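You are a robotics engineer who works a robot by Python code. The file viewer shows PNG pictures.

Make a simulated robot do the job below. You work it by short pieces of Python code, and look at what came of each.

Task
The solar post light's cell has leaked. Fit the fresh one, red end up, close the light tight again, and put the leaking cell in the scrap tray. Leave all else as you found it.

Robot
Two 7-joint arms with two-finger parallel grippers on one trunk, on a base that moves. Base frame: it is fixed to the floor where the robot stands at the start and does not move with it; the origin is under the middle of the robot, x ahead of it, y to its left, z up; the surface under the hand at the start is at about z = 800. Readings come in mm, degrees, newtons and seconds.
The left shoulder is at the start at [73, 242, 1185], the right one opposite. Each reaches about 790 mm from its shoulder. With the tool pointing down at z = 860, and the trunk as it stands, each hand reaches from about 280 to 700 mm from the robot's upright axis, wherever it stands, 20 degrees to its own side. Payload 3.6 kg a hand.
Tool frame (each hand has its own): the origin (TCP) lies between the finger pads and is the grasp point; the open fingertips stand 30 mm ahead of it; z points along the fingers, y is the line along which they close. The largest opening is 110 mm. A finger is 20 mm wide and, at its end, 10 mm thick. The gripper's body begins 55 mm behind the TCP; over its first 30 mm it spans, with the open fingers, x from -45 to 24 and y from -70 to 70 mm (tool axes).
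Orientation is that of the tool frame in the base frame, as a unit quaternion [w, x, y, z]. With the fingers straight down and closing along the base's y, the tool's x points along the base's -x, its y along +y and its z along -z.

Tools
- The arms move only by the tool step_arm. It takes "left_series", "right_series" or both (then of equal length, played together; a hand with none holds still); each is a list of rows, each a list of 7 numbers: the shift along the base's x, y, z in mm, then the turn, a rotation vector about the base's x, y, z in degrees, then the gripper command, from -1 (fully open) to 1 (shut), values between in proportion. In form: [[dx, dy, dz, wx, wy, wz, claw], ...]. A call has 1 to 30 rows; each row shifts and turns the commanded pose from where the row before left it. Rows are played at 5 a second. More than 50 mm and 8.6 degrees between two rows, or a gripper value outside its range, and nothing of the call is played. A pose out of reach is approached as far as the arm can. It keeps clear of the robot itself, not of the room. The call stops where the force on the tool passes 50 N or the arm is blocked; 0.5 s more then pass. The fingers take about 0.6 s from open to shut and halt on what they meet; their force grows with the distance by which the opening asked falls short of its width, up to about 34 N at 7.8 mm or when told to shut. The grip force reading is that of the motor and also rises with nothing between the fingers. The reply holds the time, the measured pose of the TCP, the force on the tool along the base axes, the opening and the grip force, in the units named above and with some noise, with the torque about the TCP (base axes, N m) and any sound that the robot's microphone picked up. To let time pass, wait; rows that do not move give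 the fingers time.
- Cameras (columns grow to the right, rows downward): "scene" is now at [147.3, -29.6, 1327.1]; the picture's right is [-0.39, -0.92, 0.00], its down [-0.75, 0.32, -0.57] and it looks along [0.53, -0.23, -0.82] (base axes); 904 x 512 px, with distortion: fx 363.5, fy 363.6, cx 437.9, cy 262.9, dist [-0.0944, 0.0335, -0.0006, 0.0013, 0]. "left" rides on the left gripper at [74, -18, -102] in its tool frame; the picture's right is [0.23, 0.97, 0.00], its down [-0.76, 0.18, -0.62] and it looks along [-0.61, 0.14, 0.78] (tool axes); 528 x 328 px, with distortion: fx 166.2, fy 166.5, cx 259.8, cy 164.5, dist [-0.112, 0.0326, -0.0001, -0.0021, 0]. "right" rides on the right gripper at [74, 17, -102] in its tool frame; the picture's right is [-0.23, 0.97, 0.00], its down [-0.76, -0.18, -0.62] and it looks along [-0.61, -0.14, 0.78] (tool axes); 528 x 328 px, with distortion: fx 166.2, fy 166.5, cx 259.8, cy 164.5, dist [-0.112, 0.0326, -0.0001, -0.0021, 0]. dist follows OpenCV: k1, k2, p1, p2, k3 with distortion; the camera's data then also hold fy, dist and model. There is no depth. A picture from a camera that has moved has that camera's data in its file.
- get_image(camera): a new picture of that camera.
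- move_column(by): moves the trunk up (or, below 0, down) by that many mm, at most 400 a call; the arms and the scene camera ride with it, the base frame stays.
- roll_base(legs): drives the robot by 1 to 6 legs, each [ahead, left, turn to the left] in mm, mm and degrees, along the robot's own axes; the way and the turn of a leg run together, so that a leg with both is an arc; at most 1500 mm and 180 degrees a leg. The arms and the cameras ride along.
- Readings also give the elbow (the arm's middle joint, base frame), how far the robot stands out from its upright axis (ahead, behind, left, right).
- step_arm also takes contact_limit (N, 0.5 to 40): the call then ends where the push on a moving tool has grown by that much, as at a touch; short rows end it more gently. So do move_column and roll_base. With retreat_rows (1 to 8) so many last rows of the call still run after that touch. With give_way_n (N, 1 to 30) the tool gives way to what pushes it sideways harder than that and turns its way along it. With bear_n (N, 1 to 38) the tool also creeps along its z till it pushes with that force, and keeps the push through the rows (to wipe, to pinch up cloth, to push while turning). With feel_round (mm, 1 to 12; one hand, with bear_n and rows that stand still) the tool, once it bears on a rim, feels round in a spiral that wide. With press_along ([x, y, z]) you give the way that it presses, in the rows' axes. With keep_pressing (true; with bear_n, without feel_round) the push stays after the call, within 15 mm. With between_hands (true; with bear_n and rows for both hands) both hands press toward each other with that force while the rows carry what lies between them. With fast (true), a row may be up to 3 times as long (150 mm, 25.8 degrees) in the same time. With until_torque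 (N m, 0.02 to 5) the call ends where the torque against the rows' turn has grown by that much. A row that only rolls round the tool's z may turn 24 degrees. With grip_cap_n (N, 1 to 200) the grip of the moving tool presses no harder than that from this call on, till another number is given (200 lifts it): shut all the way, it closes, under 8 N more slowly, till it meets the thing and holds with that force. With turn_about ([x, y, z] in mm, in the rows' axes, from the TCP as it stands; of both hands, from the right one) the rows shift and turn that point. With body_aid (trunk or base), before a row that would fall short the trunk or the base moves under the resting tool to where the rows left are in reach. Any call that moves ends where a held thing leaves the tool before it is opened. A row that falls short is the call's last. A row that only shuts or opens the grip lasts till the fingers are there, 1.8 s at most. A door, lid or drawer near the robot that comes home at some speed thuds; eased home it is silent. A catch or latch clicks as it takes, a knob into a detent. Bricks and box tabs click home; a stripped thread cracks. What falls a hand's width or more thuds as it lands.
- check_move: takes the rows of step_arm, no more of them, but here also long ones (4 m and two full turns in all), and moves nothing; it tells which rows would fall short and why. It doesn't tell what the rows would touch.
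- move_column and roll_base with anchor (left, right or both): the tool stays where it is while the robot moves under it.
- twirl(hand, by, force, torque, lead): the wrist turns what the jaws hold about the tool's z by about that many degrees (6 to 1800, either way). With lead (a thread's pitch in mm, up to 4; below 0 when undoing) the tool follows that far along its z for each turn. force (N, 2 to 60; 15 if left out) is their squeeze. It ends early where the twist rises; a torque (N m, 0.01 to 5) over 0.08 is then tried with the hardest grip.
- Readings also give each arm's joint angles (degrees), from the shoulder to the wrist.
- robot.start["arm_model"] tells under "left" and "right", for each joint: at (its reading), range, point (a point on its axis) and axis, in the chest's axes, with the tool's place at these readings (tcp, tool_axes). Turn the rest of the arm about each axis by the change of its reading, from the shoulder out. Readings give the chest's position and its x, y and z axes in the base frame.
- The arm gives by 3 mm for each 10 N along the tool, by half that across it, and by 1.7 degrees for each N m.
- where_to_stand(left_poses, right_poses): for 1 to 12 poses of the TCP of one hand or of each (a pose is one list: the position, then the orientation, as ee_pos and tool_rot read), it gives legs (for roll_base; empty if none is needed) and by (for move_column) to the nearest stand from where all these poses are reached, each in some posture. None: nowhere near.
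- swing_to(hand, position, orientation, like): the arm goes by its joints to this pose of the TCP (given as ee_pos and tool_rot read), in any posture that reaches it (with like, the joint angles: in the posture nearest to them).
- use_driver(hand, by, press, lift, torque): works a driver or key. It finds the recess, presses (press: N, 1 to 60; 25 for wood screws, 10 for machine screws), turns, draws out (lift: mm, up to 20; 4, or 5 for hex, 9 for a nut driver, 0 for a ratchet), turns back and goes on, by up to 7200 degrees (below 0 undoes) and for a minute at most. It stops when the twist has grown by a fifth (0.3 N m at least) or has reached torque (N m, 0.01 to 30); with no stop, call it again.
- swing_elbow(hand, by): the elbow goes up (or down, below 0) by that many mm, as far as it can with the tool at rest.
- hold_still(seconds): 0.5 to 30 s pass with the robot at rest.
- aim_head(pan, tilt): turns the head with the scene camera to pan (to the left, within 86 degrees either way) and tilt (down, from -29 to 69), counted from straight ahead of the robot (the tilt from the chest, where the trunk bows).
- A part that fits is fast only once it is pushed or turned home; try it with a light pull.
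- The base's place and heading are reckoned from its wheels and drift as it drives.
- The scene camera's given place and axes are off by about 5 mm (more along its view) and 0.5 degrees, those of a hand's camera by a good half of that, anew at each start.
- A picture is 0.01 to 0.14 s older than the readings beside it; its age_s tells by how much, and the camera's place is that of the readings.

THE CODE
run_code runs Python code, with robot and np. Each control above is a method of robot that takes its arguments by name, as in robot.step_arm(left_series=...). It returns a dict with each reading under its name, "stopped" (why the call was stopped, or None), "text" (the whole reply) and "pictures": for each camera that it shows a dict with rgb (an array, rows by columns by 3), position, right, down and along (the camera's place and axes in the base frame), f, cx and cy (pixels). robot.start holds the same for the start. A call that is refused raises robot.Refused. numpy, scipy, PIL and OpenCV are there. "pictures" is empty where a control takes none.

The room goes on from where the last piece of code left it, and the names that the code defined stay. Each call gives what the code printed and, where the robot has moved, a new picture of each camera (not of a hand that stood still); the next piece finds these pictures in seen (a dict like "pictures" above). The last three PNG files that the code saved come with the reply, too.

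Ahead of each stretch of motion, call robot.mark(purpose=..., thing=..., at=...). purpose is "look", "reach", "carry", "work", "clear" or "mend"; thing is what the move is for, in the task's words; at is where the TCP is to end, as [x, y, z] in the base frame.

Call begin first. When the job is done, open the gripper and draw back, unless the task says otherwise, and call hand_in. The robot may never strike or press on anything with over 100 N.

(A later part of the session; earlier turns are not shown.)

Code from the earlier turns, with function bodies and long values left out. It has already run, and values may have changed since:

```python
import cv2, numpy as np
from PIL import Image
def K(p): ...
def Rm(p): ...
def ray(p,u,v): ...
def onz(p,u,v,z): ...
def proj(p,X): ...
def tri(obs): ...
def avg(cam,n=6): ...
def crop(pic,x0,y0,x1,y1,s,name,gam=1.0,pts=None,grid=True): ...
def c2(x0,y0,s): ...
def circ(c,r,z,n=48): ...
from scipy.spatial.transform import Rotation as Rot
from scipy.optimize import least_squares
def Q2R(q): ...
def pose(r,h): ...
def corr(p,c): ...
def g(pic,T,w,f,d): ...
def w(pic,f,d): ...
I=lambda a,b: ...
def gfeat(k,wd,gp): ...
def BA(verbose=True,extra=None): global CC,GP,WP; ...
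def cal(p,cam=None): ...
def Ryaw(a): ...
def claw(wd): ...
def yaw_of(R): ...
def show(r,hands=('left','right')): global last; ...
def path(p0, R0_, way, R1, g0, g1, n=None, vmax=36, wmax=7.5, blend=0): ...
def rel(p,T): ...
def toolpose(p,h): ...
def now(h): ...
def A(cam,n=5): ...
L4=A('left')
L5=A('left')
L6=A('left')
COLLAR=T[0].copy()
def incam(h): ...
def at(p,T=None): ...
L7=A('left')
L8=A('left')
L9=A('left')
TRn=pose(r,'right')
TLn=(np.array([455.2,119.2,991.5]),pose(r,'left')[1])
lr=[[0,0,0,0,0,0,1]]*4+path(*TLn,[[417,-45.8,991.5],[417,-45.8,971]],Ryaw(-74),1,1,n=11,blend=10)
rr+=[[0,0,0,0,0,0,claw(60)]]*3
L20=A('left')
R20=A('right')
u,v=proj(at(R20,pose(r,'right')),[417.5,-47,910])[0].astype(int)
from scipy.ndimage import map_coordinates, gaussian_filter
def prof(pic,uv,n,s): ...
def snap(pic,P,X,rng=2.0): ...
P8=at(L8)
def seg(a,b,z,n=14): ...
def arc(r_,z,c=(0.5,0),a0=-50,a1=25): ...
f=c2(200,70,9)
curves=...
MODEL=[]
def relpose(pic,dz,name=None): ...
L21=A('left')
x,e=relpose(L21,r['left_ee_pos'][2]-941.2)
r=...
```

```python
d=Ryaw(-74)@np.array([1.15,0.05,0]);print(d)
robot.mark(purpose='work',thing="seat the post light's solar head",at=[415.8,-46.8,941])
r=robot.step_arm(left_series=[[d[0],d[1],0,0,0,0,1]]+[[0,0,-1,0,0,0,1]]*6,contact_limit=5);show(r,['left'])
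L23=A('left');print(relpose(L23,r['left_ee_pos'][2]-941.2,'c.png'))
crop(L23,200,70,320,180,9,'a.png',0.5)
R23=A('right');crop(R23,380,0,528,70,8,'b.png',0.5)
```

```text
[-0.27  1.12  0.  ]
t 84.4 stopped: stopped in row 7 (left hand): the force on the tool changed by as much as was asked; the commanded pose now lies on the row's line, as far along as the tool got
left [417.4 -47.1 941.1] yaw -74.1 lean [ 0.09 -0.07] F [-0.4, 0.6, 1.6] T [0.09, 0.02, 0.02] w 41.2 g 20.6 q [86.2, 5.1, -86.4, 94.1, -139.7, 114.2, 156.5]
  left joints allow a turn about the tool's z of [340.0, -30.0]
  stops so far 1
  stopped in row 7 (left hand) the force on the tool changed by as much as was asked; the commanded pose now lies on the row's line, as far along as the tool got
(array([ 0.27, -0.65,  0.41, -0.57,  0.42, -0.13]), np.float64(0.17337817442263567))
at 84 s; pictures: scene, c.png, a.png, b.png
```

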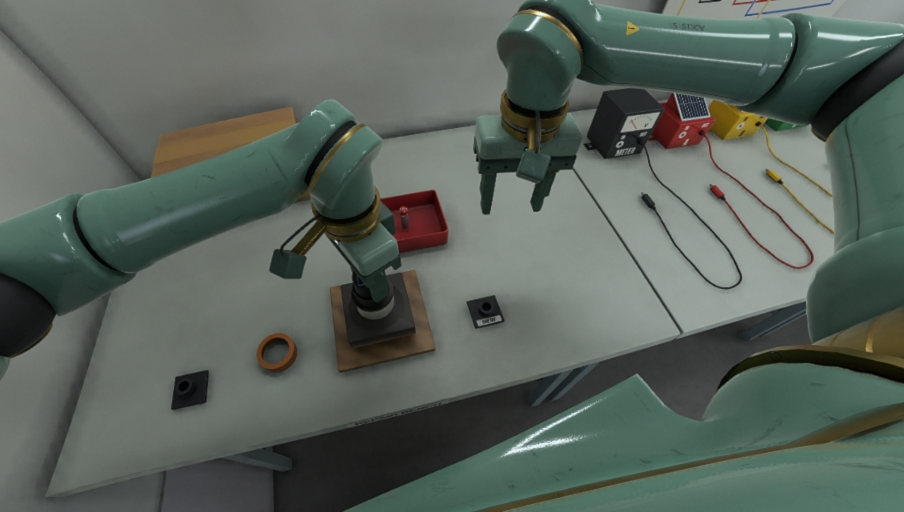

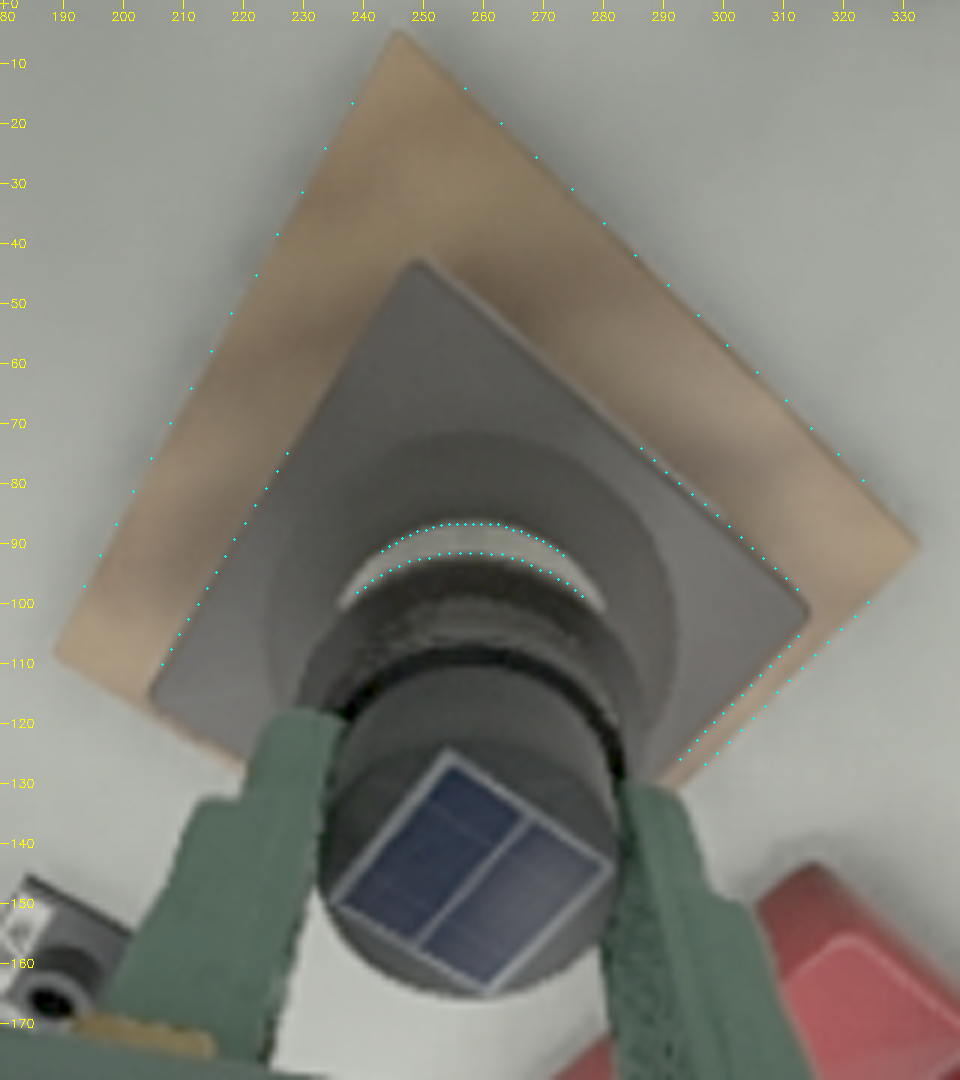

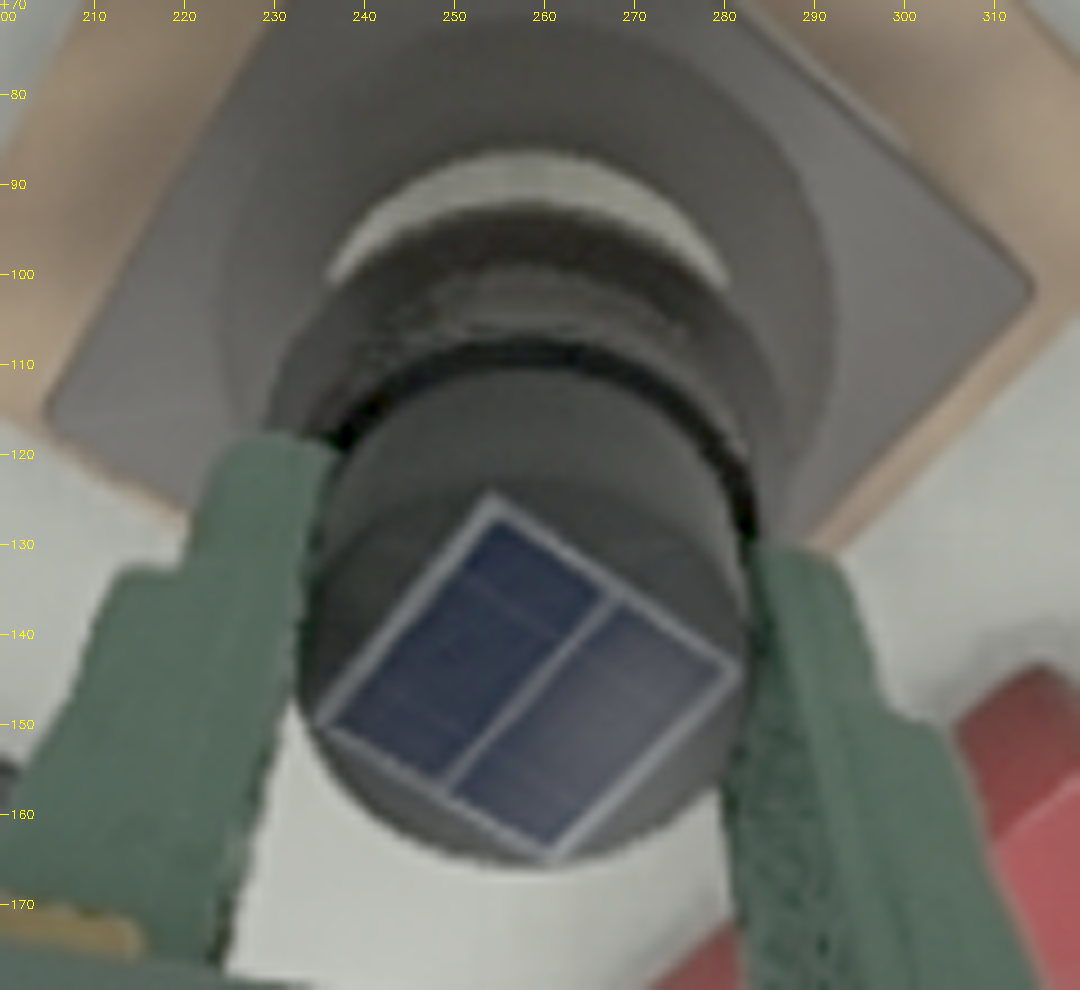

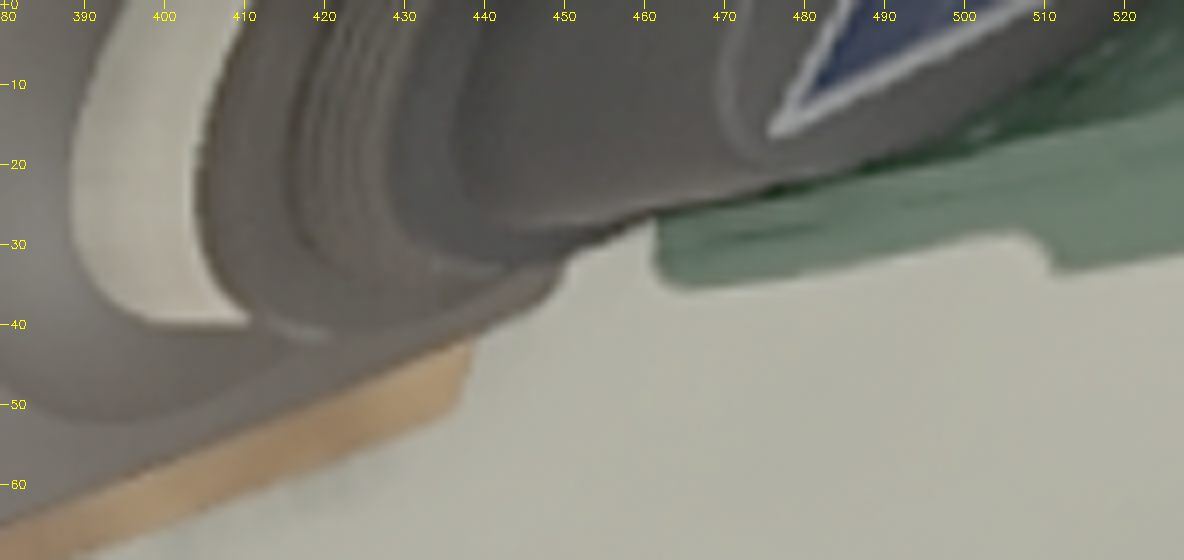

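```python
T=(np.array([416.5,-47.1,941.2]),pose(r,'left')[1])
robot.mark(purpose='clear',thing="the post light's solar head",at=list(T[0]))
r=robot.step_arm(left_series=[[0,0,0,0,0,0,claw(62)]])
L24=A('left')
tgt=[419.9,119.6,832.2]
lr=path(*T,[[416.5,-47.1,985],[419,55,980],[419.9,119.6,895],tgt],Ryaw(-74.1),claw(62),claw(76),blend=30)
print(len(lr),robot.check_move(left_series=lr)['text'])
robot.mark(purpose='reach',thing="the post light's collar",at=tgt)
r=robot.step_arm(left_series=lr);show(r,['left']);print(r['left_elbow'],r['stands out']);r25=r
L25=A('left');S25=A('scene');R25=A('right')
def ringfit(pic,z0=15,name=None):
    P=at(pic);x=np.array([0,0,z0,22.]);
    for rng in (3.5,2,1.2):
        X=circ(x[:2],29.1,x[2],72)
        uv,n=snap(pic,P,X,rng);m=uv[:,1]>155
        Xi=circ(x[:2],22,x[2],72);uvi,ni=snap(pic,P,Xi,rng);mi=uvi[:,1]<140
        res=lambda x:np.r_[np.sum((proj(P,circ(x[:2],29.1,x[2],72))-uv)*n,1)[m]/.3,np.sum((proj(P,circ(x[:2],22,x[2],72))-uvi)*ni,1)[mi]/.3,(x[2]-z0)/.1,x[3]-22]
        x=least_squares(res,x,loss='soft_l1').x
    if name: crop(pic,200,80,320,180,9,name,0.6,proj(P,np.vstack([circ(x[:2],29.1,x[2]),circ(x[:2],22,x[2])])))
    return x[:3]
print(ringfit(L5),ringfit(L6),ringfit(L25,15+r['left_ee_pos'][2]-831.6,'a.png'))
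crop(S25,335,250,415,330,13,'b.png',0.5);crop(R25,380,0,528,70,8,'c.png',0.5)
```

```text
13 every row is in reach
t 87.9 stopped: None
left [418.3 119.8 834.4] yaw -74.3 lean [0.07 0.09] F [-0.1, -0.5, 0.0] T [0.03, -0.02, 0.03] w 76.1 g 0.0 q [73.3, 33.5, -89.7, 107.8, -145.4, 100.8, 150.3]
  left joints allow a turn about the tool's z of [350.0, -30.0]
  stops so far 1
[324.8, 391.4, 1070.8] [480.0, 270.0, 448.0, 561.0]
[ 0.31 -0.02 16.02] [-0.02 -0.01 16.52] [-0.35 -0.3  18.29]
at 88 s; pictures: scene, left, a.png, b.png, c.png
```

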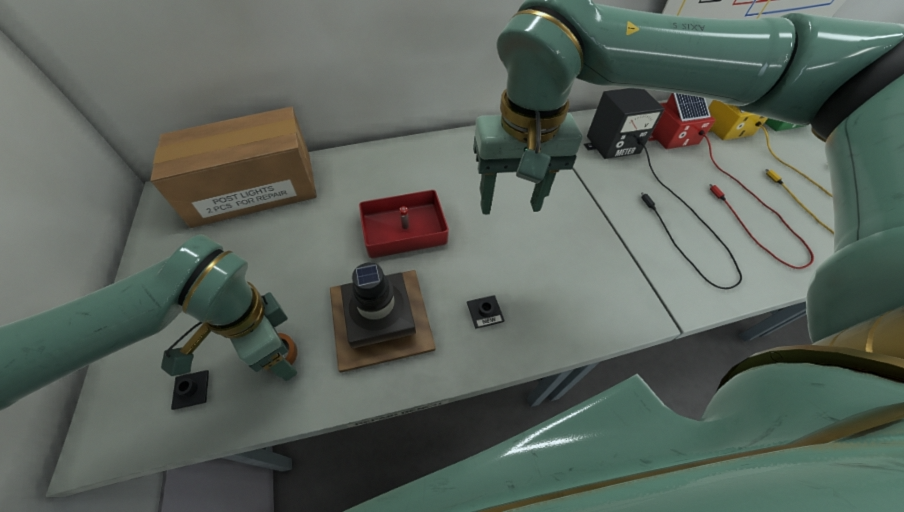

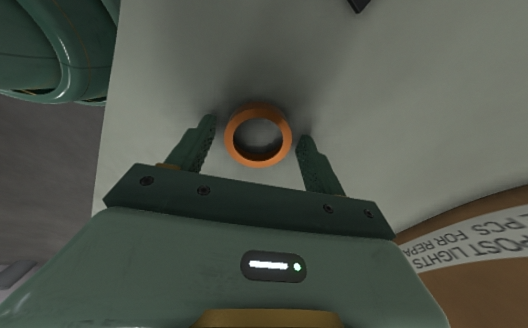

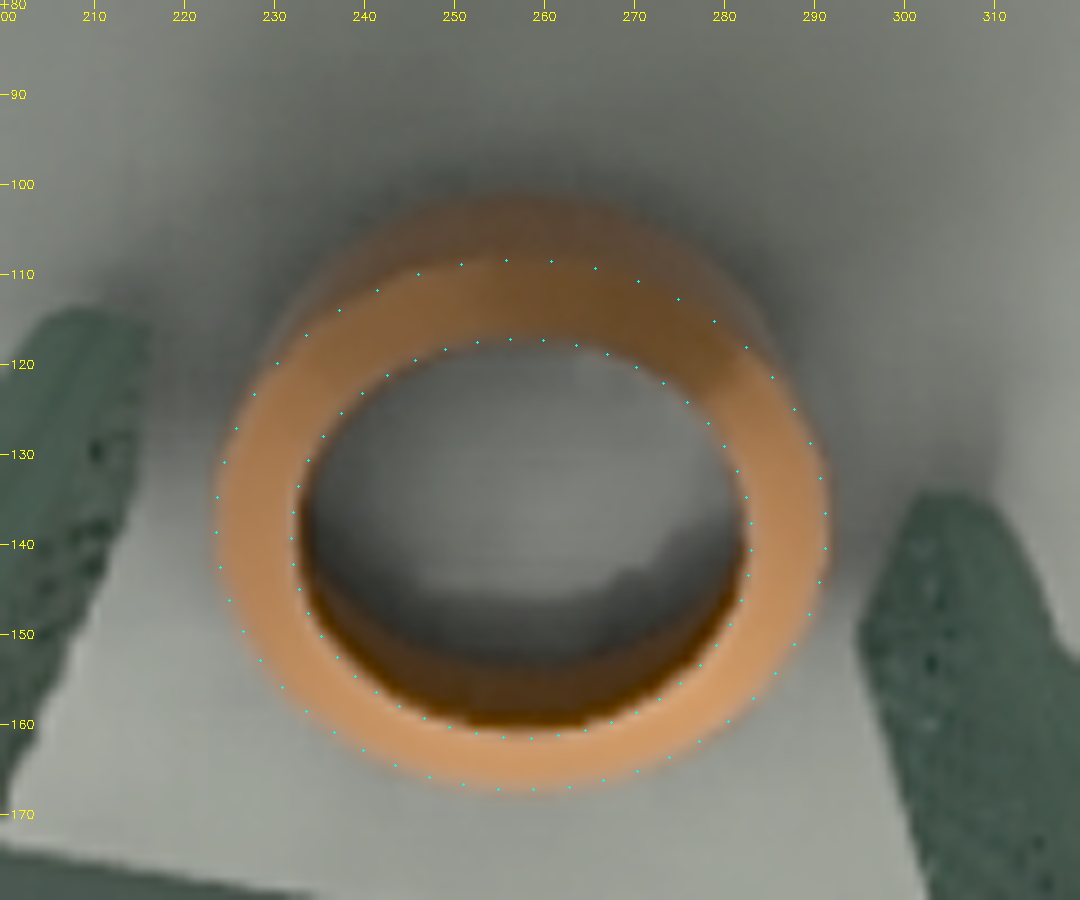

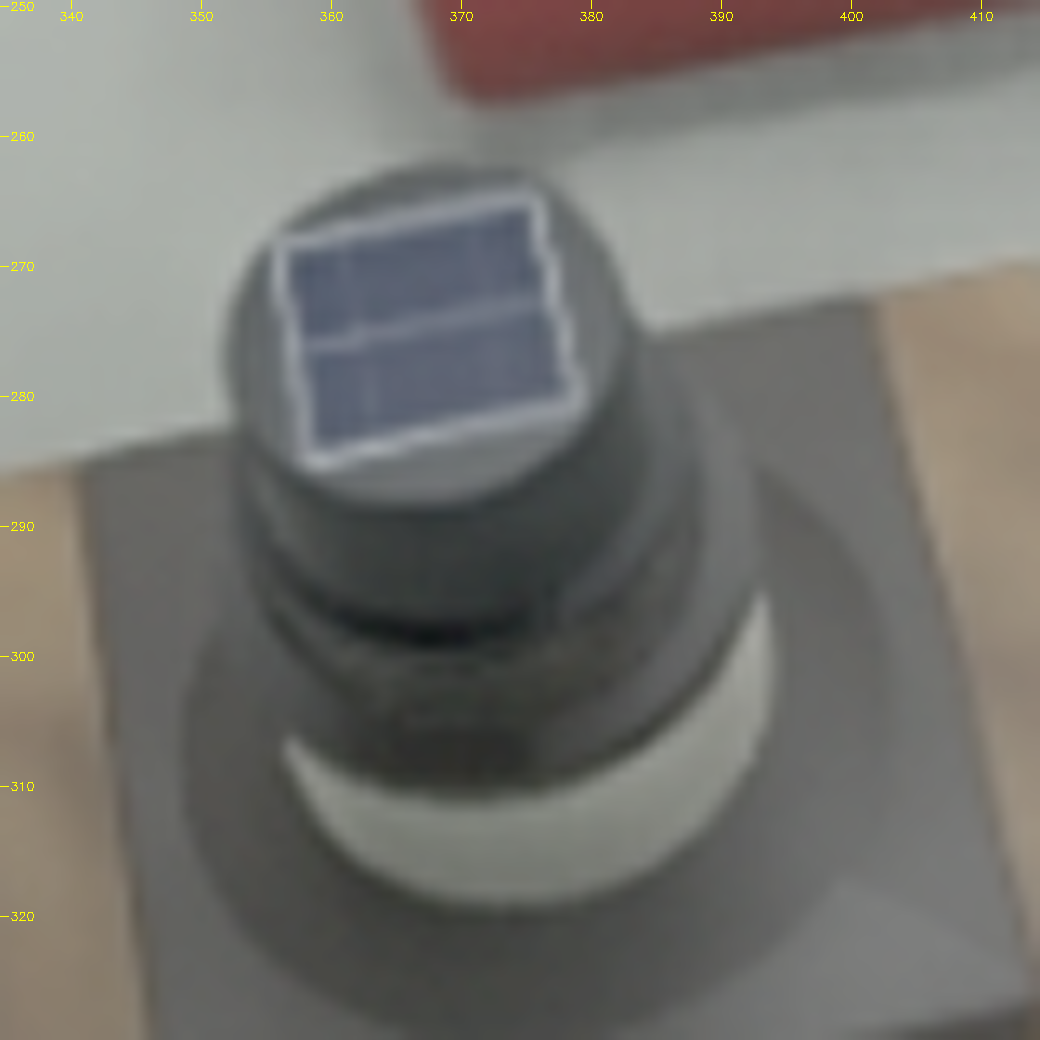

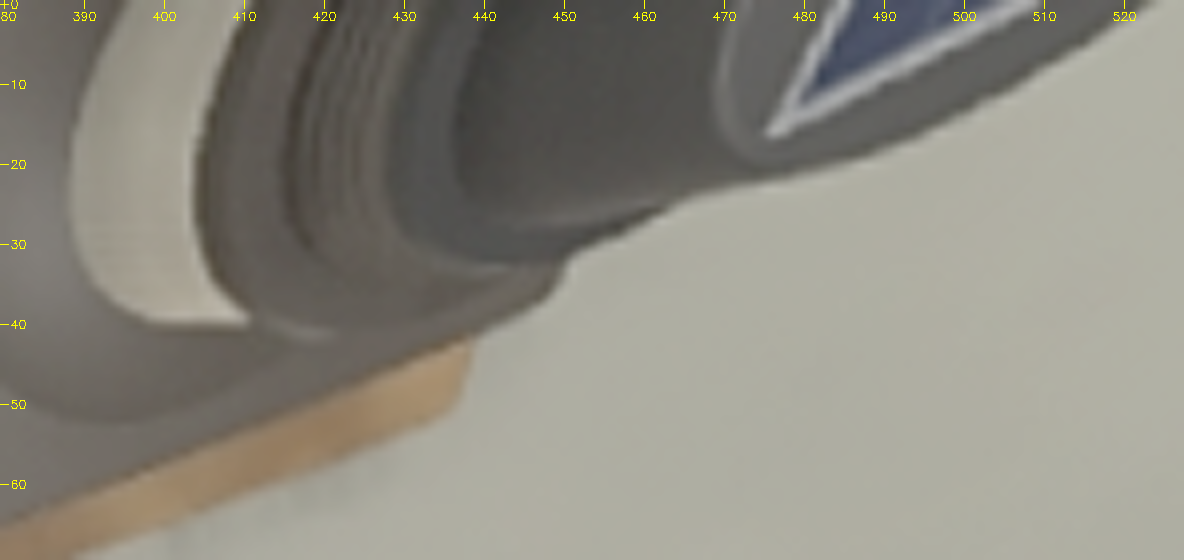

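```python
robot.mark(purpose='reach',thing="the post light's collar",at=[419.3,119.5,832])
r=robot.step_arm(left_series=[[-0.2,-0.3,-1.3,0,0,0,claw(66)],[0,0,0,0,0,0,1]],grip_cap_n=25);show(r,['left']);r26=r
L26=A('left');print(ringfit(L26))
if 55<r['left_width']<59:
    p0=np.mean([pose(r,'left')[0],pose(r25,'left')[0]+[-.2,-.3,-1.3],COLLAR+[0,0,.4]],0);print(p0)
    tgt=[416.3,-46.5,976]
    lr=path(p0,Ryaw(-74.1),[[p0[0],p0[1],895],[418,45,995],[tgt[0],tgt[1],995],tgt],Ryaw(-74.1),1,1,blend=30)
    print(len(lr),robot.check_move(left_series=lr)['text'])
    robot.mark(purpose='carry',thing="the post light's collar",at=tgt)
    r=robot.step_arm(left_series=lr);show(r,['left']);r27=r
    L27=A('left');print('ring',ringfit(L27,15,'a.png'));print('light',relpose(L27,r['left_ee_pos'][2]-941.2,'b.png'))
```

```text
t 89.2 stopped: None
left [419.  119.9 831.6] yaw -74.3 lean [0.07 0.09] F [-1.5, -0.7, 2.0] T [0.02, 0.0, 0.0] w 56.5 g 19.9 q [73.0, 33.4, -89.8, 107.5, -145.5, 100.6, 150.3]
  left joints allow a turn about the tool's z of [350.0, -30.0]
  stops so far 1
[-0.37  0.07 16.39]
[419.   119.63 832.23]
12 every row is in reach
t 92.1 stopped: None
left [416.9 -48.9 976.2] yaw -74.3 lean [-0.09  0.07] F [-0.5, -0.2, -0.3] T [-0.02, 0.01, 0.0] w 56.5 g 20.2 q [89.9, 4.8, -84.1, 94.7, -137.8, 117.9, 155.1]
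  left joints allow a turn about the tool's z of [340.0, -30.0]
  stops so far 1
ring [-0.24  0.07 16.22]
light (array([ 0.1 , -0.73, 36.17, -0.69,  0.52, -0.12]), np.float64(0.17910649009761306))
at 92 s; pictures: scene, left, a.png, b.png
```

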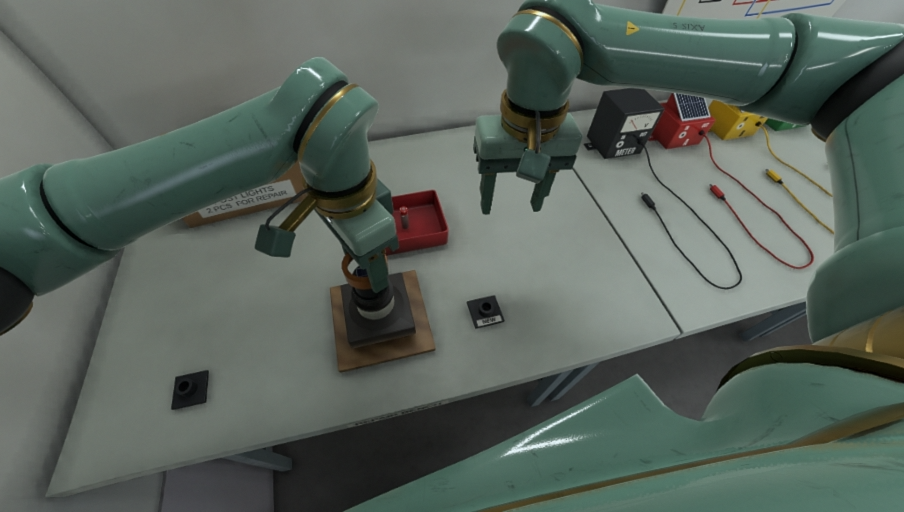

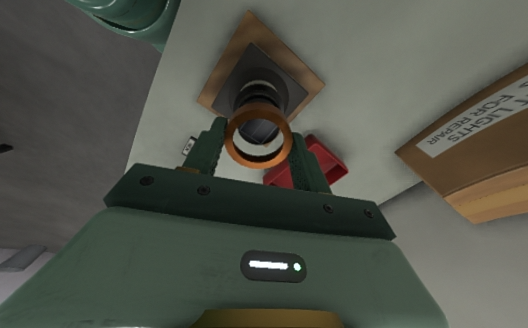

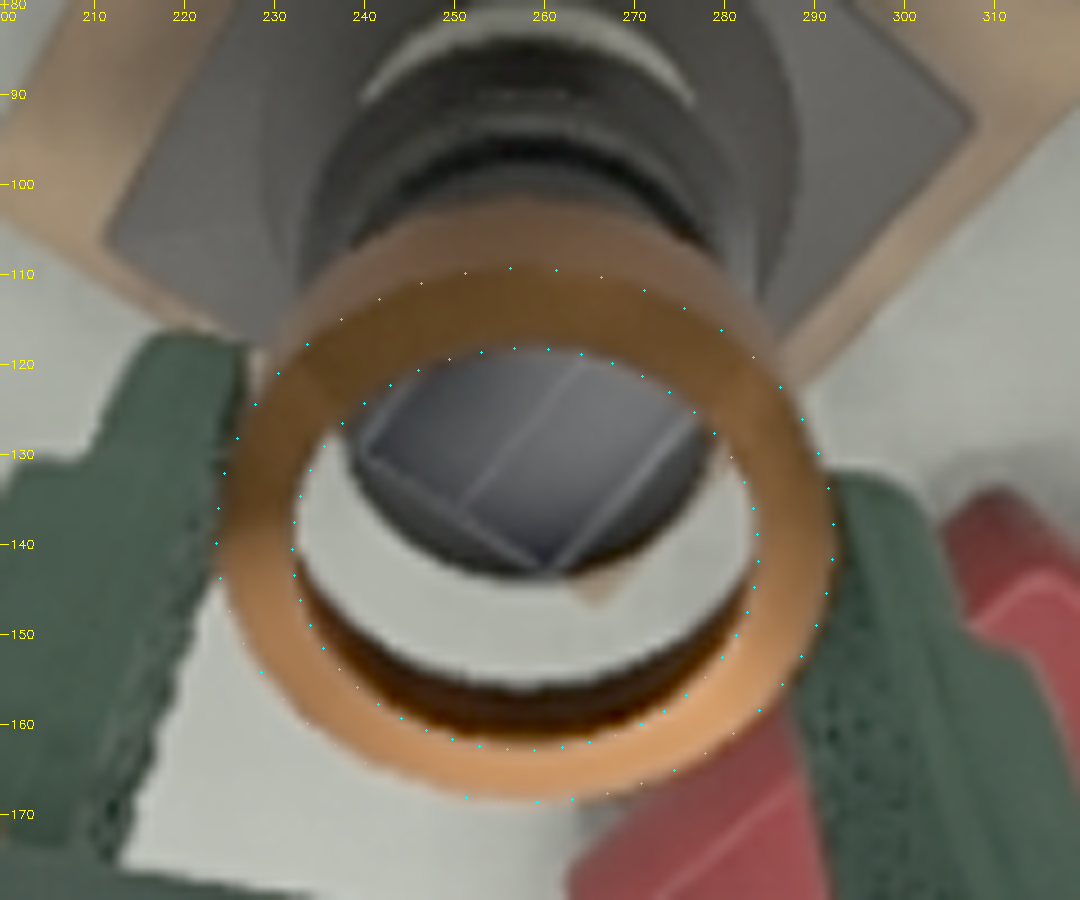

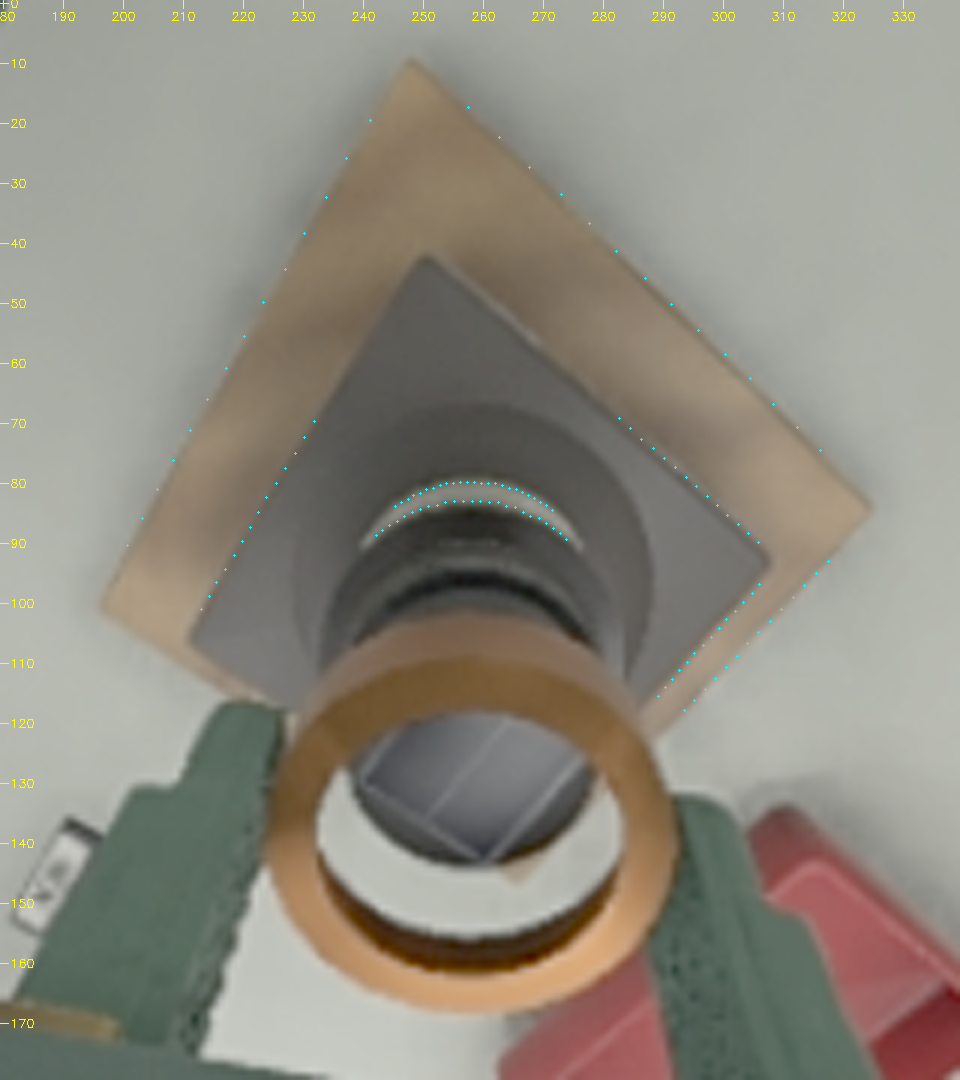

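```python
d=Ryaw(-74)@np.array([0.5,-0.35,0])
robot.mark(purpose='carry',thing="the post light's collar onto its thread",at=[416.3,-47,934])
r=robot.step_arm(left_series=[[d[0],d[1],-4,0,0,0,1]]+[[0,0,-z,0,0,0,1] for z in (4,4,4,4,4,4,4)],contact_limit=4);show(r,['left'])
L28=A('left');x,e=relpose(L28,r['left_ee_pos'][2]-941.2);print(x,e)
if r['stopped'] is None and np.hypot(*x[:2])<2:
    d=Ryaw(-74)@((x[:3]-[-0.2,-0.4,0])*[1,1,0])*0.5
    r=robot.step_arm(left_series=[[d[0],d[1],-2,0,0,0,1]]+[[0,0,-2,0,0,0,1]]*2+[[0,0,-1.3,0,0,0,1]]*8,contact_limit=4);show(r,['left']);r29=r
    L29=A('left');print(relpose(L29,r['left_ee_pos'][2]-941.2));print(ringfit(L29,15,'a.png'))
    R29=A('right');crop(R29,380,0,528,70,8,'b.png',0.5)
```

```text
t 94.1 stopped: None
left [416.  -46.  942.5] yaw -74.3 lean [0.07 0.09] F [-0.3, -0.6, -0.3] T [-0.01, 0.02, 0.01] w 56.5 g 20.0 q [86.2, 5.0, -86.1, 94.2, -140.0, 114.8, 156.1]
  left joints allow a turn about the tool's z of [340.0, -30.0]
  stops so far 1
[-0.29 -0.54  1.84 -0.64  0.36 -0.18] 0.18584637434060353
t 96.4 stopped: stopped in row 9 (left hand): the force on the tool changed by as much as was asked; the commanded pose now lies on the row's line, as far along as the tool got
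left [416.4 -46.3 932.3] yaw -74.3 lean [0.07 0.09] F [1.2, -1.6, -1.6] T [0.01, -0.03, 0.02] w 56.5 g 20.8 q [85.1, 5.1, -86.7, 94.0, -140.7, 113.9, 156.5]
  left joints allow a turn about the tool's z of [340.0, -30.0]
  stops so far 1
  stopped in row 9 (left hand) the force on the tool changed by as much as was asked; the commanded pose now lies on the row's line, as far along as the tool got
(array([ 0.  , -0.61, -8.08, -0.78,  0.2 , -0.06]), np.float64(0.19721925014653555))
[-0.01  0.04 14.97]
at 96 s; pictures: scene, left, a.png, b.png
```

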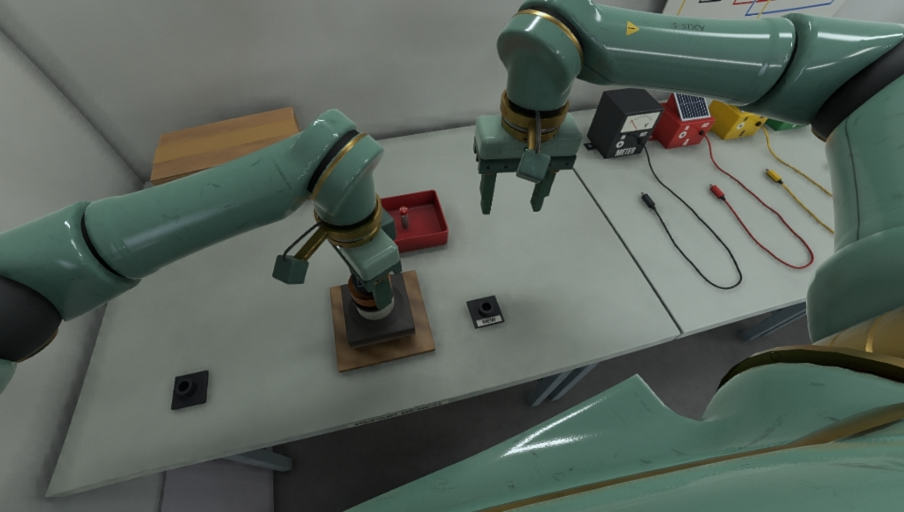

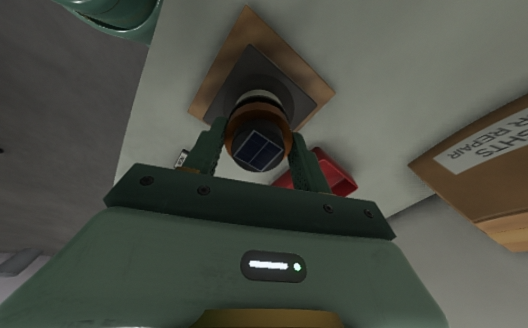

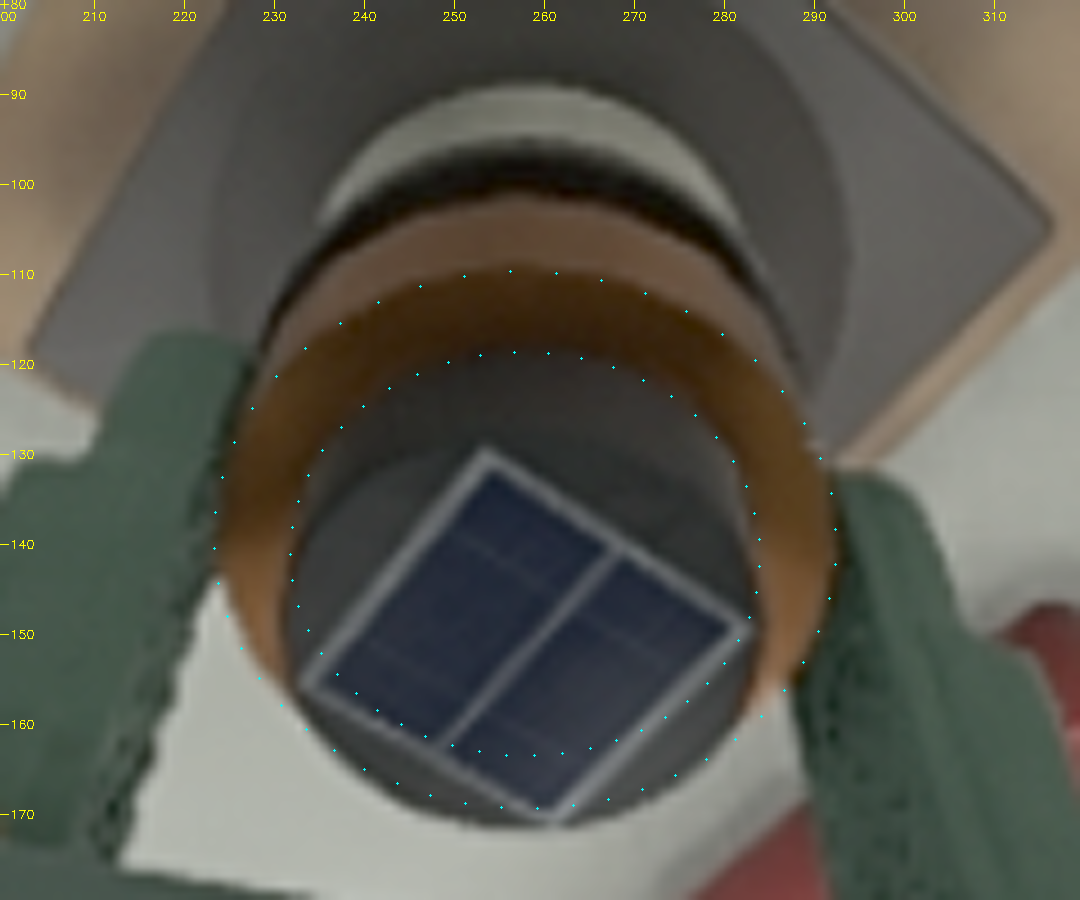

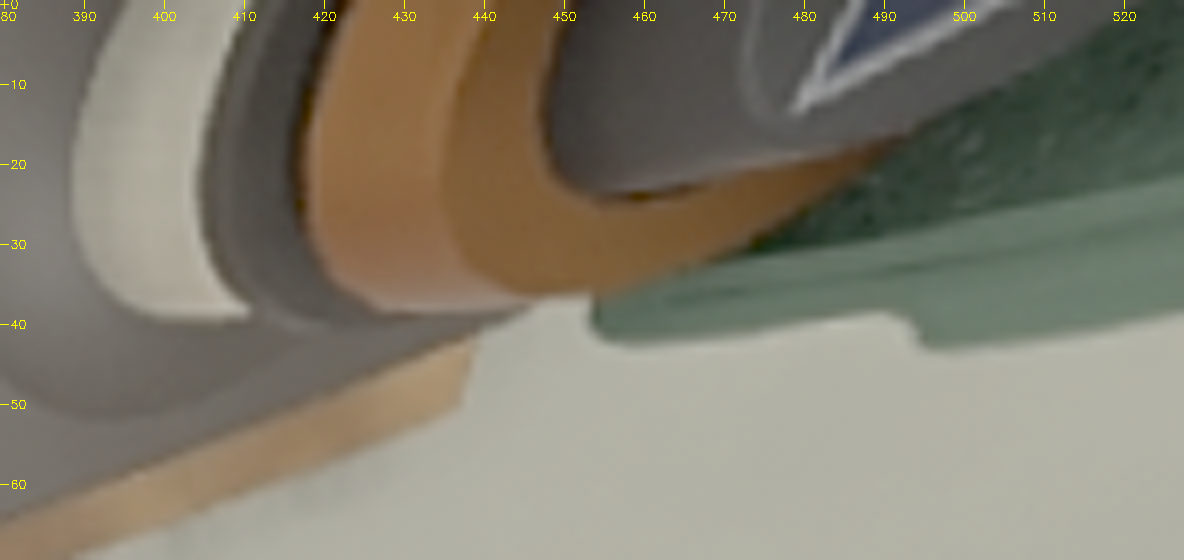

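```python
S29=A('scene')
def pair(a,b,x0,y0,x1,y1,s,name,gam=.6):
    ga=[cv2.resize((cv2.cvtColor(p['rgb'][y0:y1,x0:x1],cv2.COLOR_RGB2GRAY)/255.)**gam,None,fx=s,fy=s,interpolation=cv2.INTER_CUBIC) for p in (a,b)]
    ga[1]*=ga[0].mean()/ga[1].mean()
    Image.fromarray((np.clip(np.dstack([ga[0],ga[1],ga[1]]),0,1)*255).astype(np.uint8)).save(name)
pair(R25,R29,240,0,528,170,5,'a.png')
pair(S25,S29,320,230,520,380,6,'b.png')
crop(S29,320,250,440,380,8,'c.png',0.5)
print(R25['position'],R29['position'])
```

```text
[ 354.7 -220.1 1103.6] [ 354.9 -220.4 1103.5]
at 96 s; pictures: a.png, b.png, c.png
```

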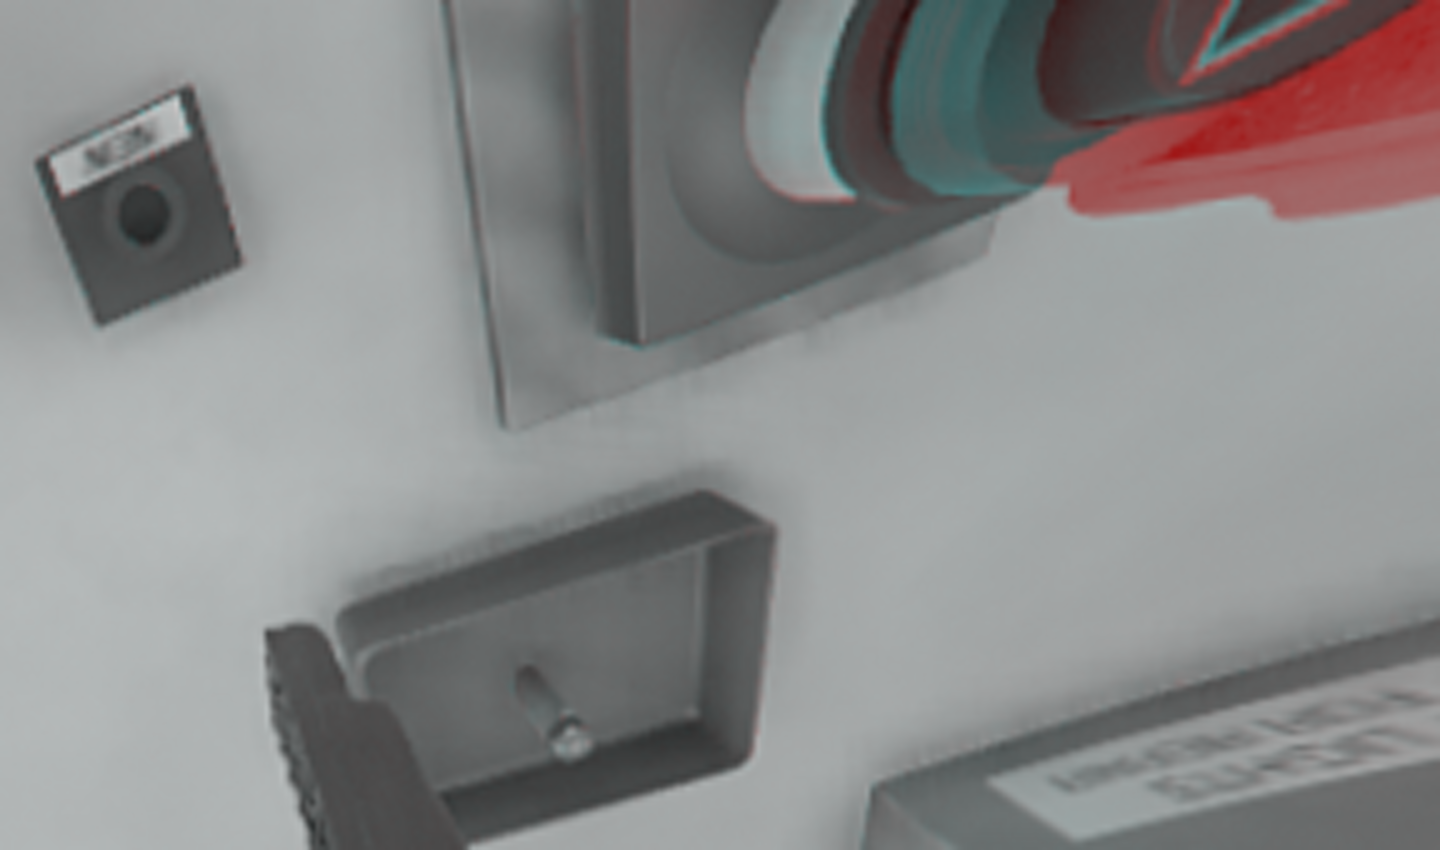

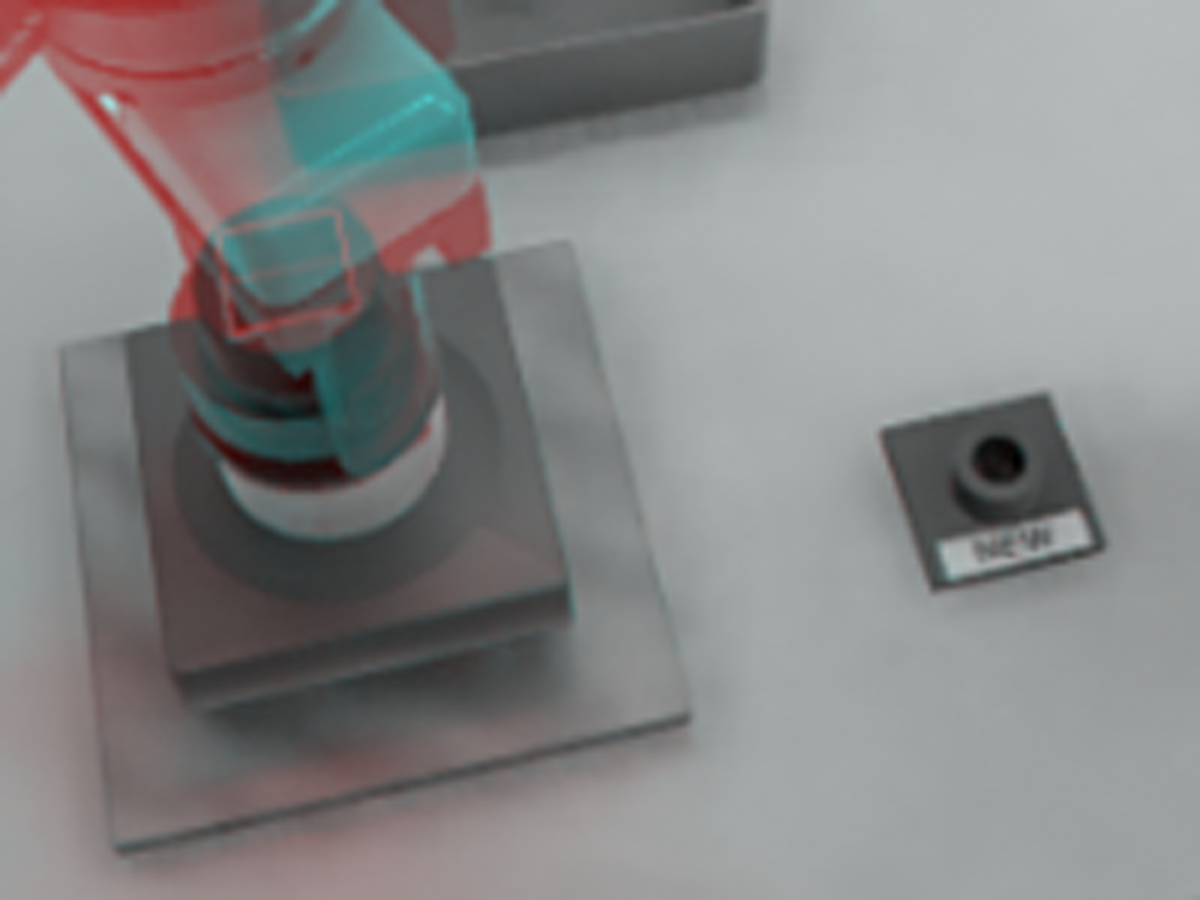

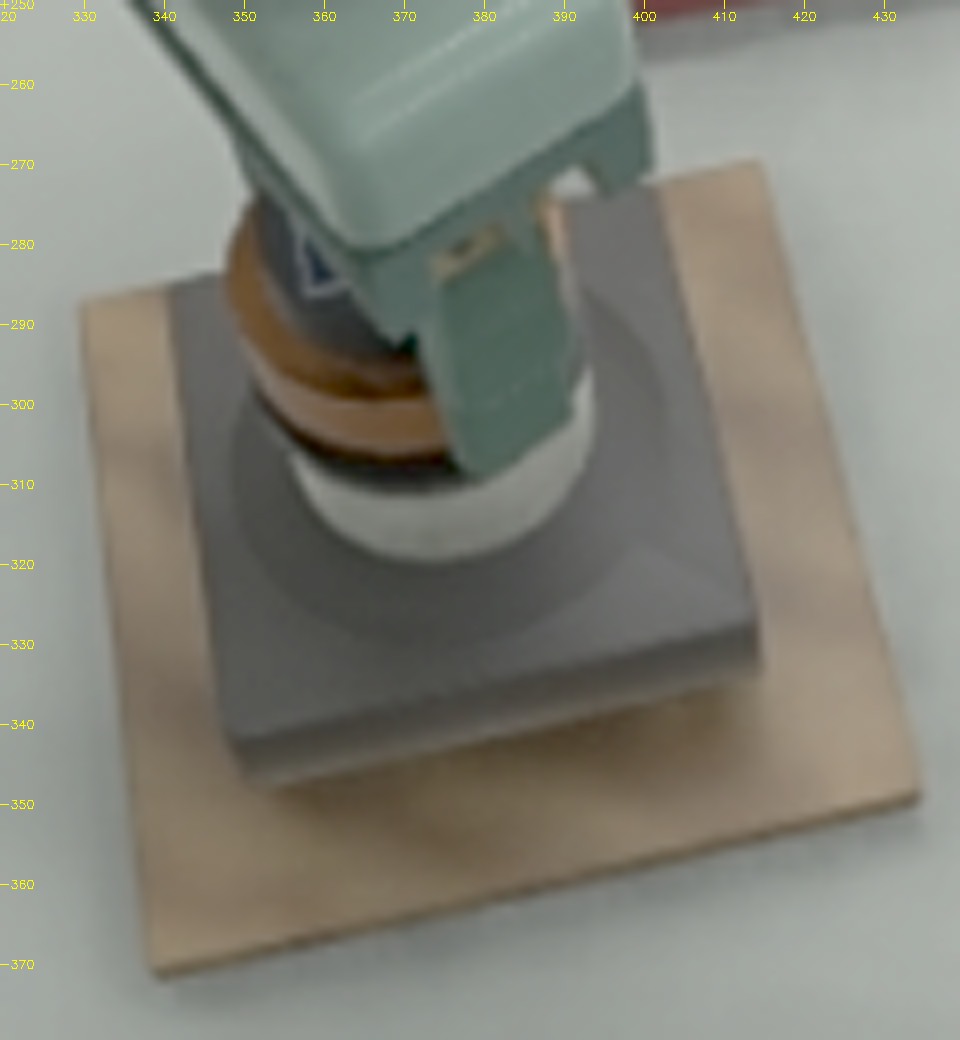

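```python
rows=[[0,0,0,0,0,-a,1] for a in [6,12]+[20]*14+[14,8]]
print(robot.check_move(left_series=rows)['text'])
robot.mark(purpose='work',thing="screw the post light's collar on",at=[416.4,-46.5,927.5])
r=robot.step_arm(left_series=rows,bear_n=4,until_torque=0.25);show(r,['left']);r30=r
R30=A('right');L30=A('left');S30=A('scene')
crop(R30,380,0,528,70,8,'b.png',0.5);crop(L30,200,70,320,180,9,'a.png',0.5);pair(R25,R30,240,0,528,170,5,'c.png')
```

```text
every row is in reach
t 100.4 stopped: None
left [415.1 -46.  929.6] yaw -34.1 lean [0. 0.] F [2.7, -0.6, 4.4] T [0.0, -0.03, 0.05] w 56.5 g 20.2 q [110.6, 0.0, -115.2, 93.8, -99.7, 76.2, -147.1]
  left joints allow a turn about the tool's z of [20.0, -350.0]
  stops so far 1
at 100 s; pictures: scene, left, b.png, a.png, c.png
```

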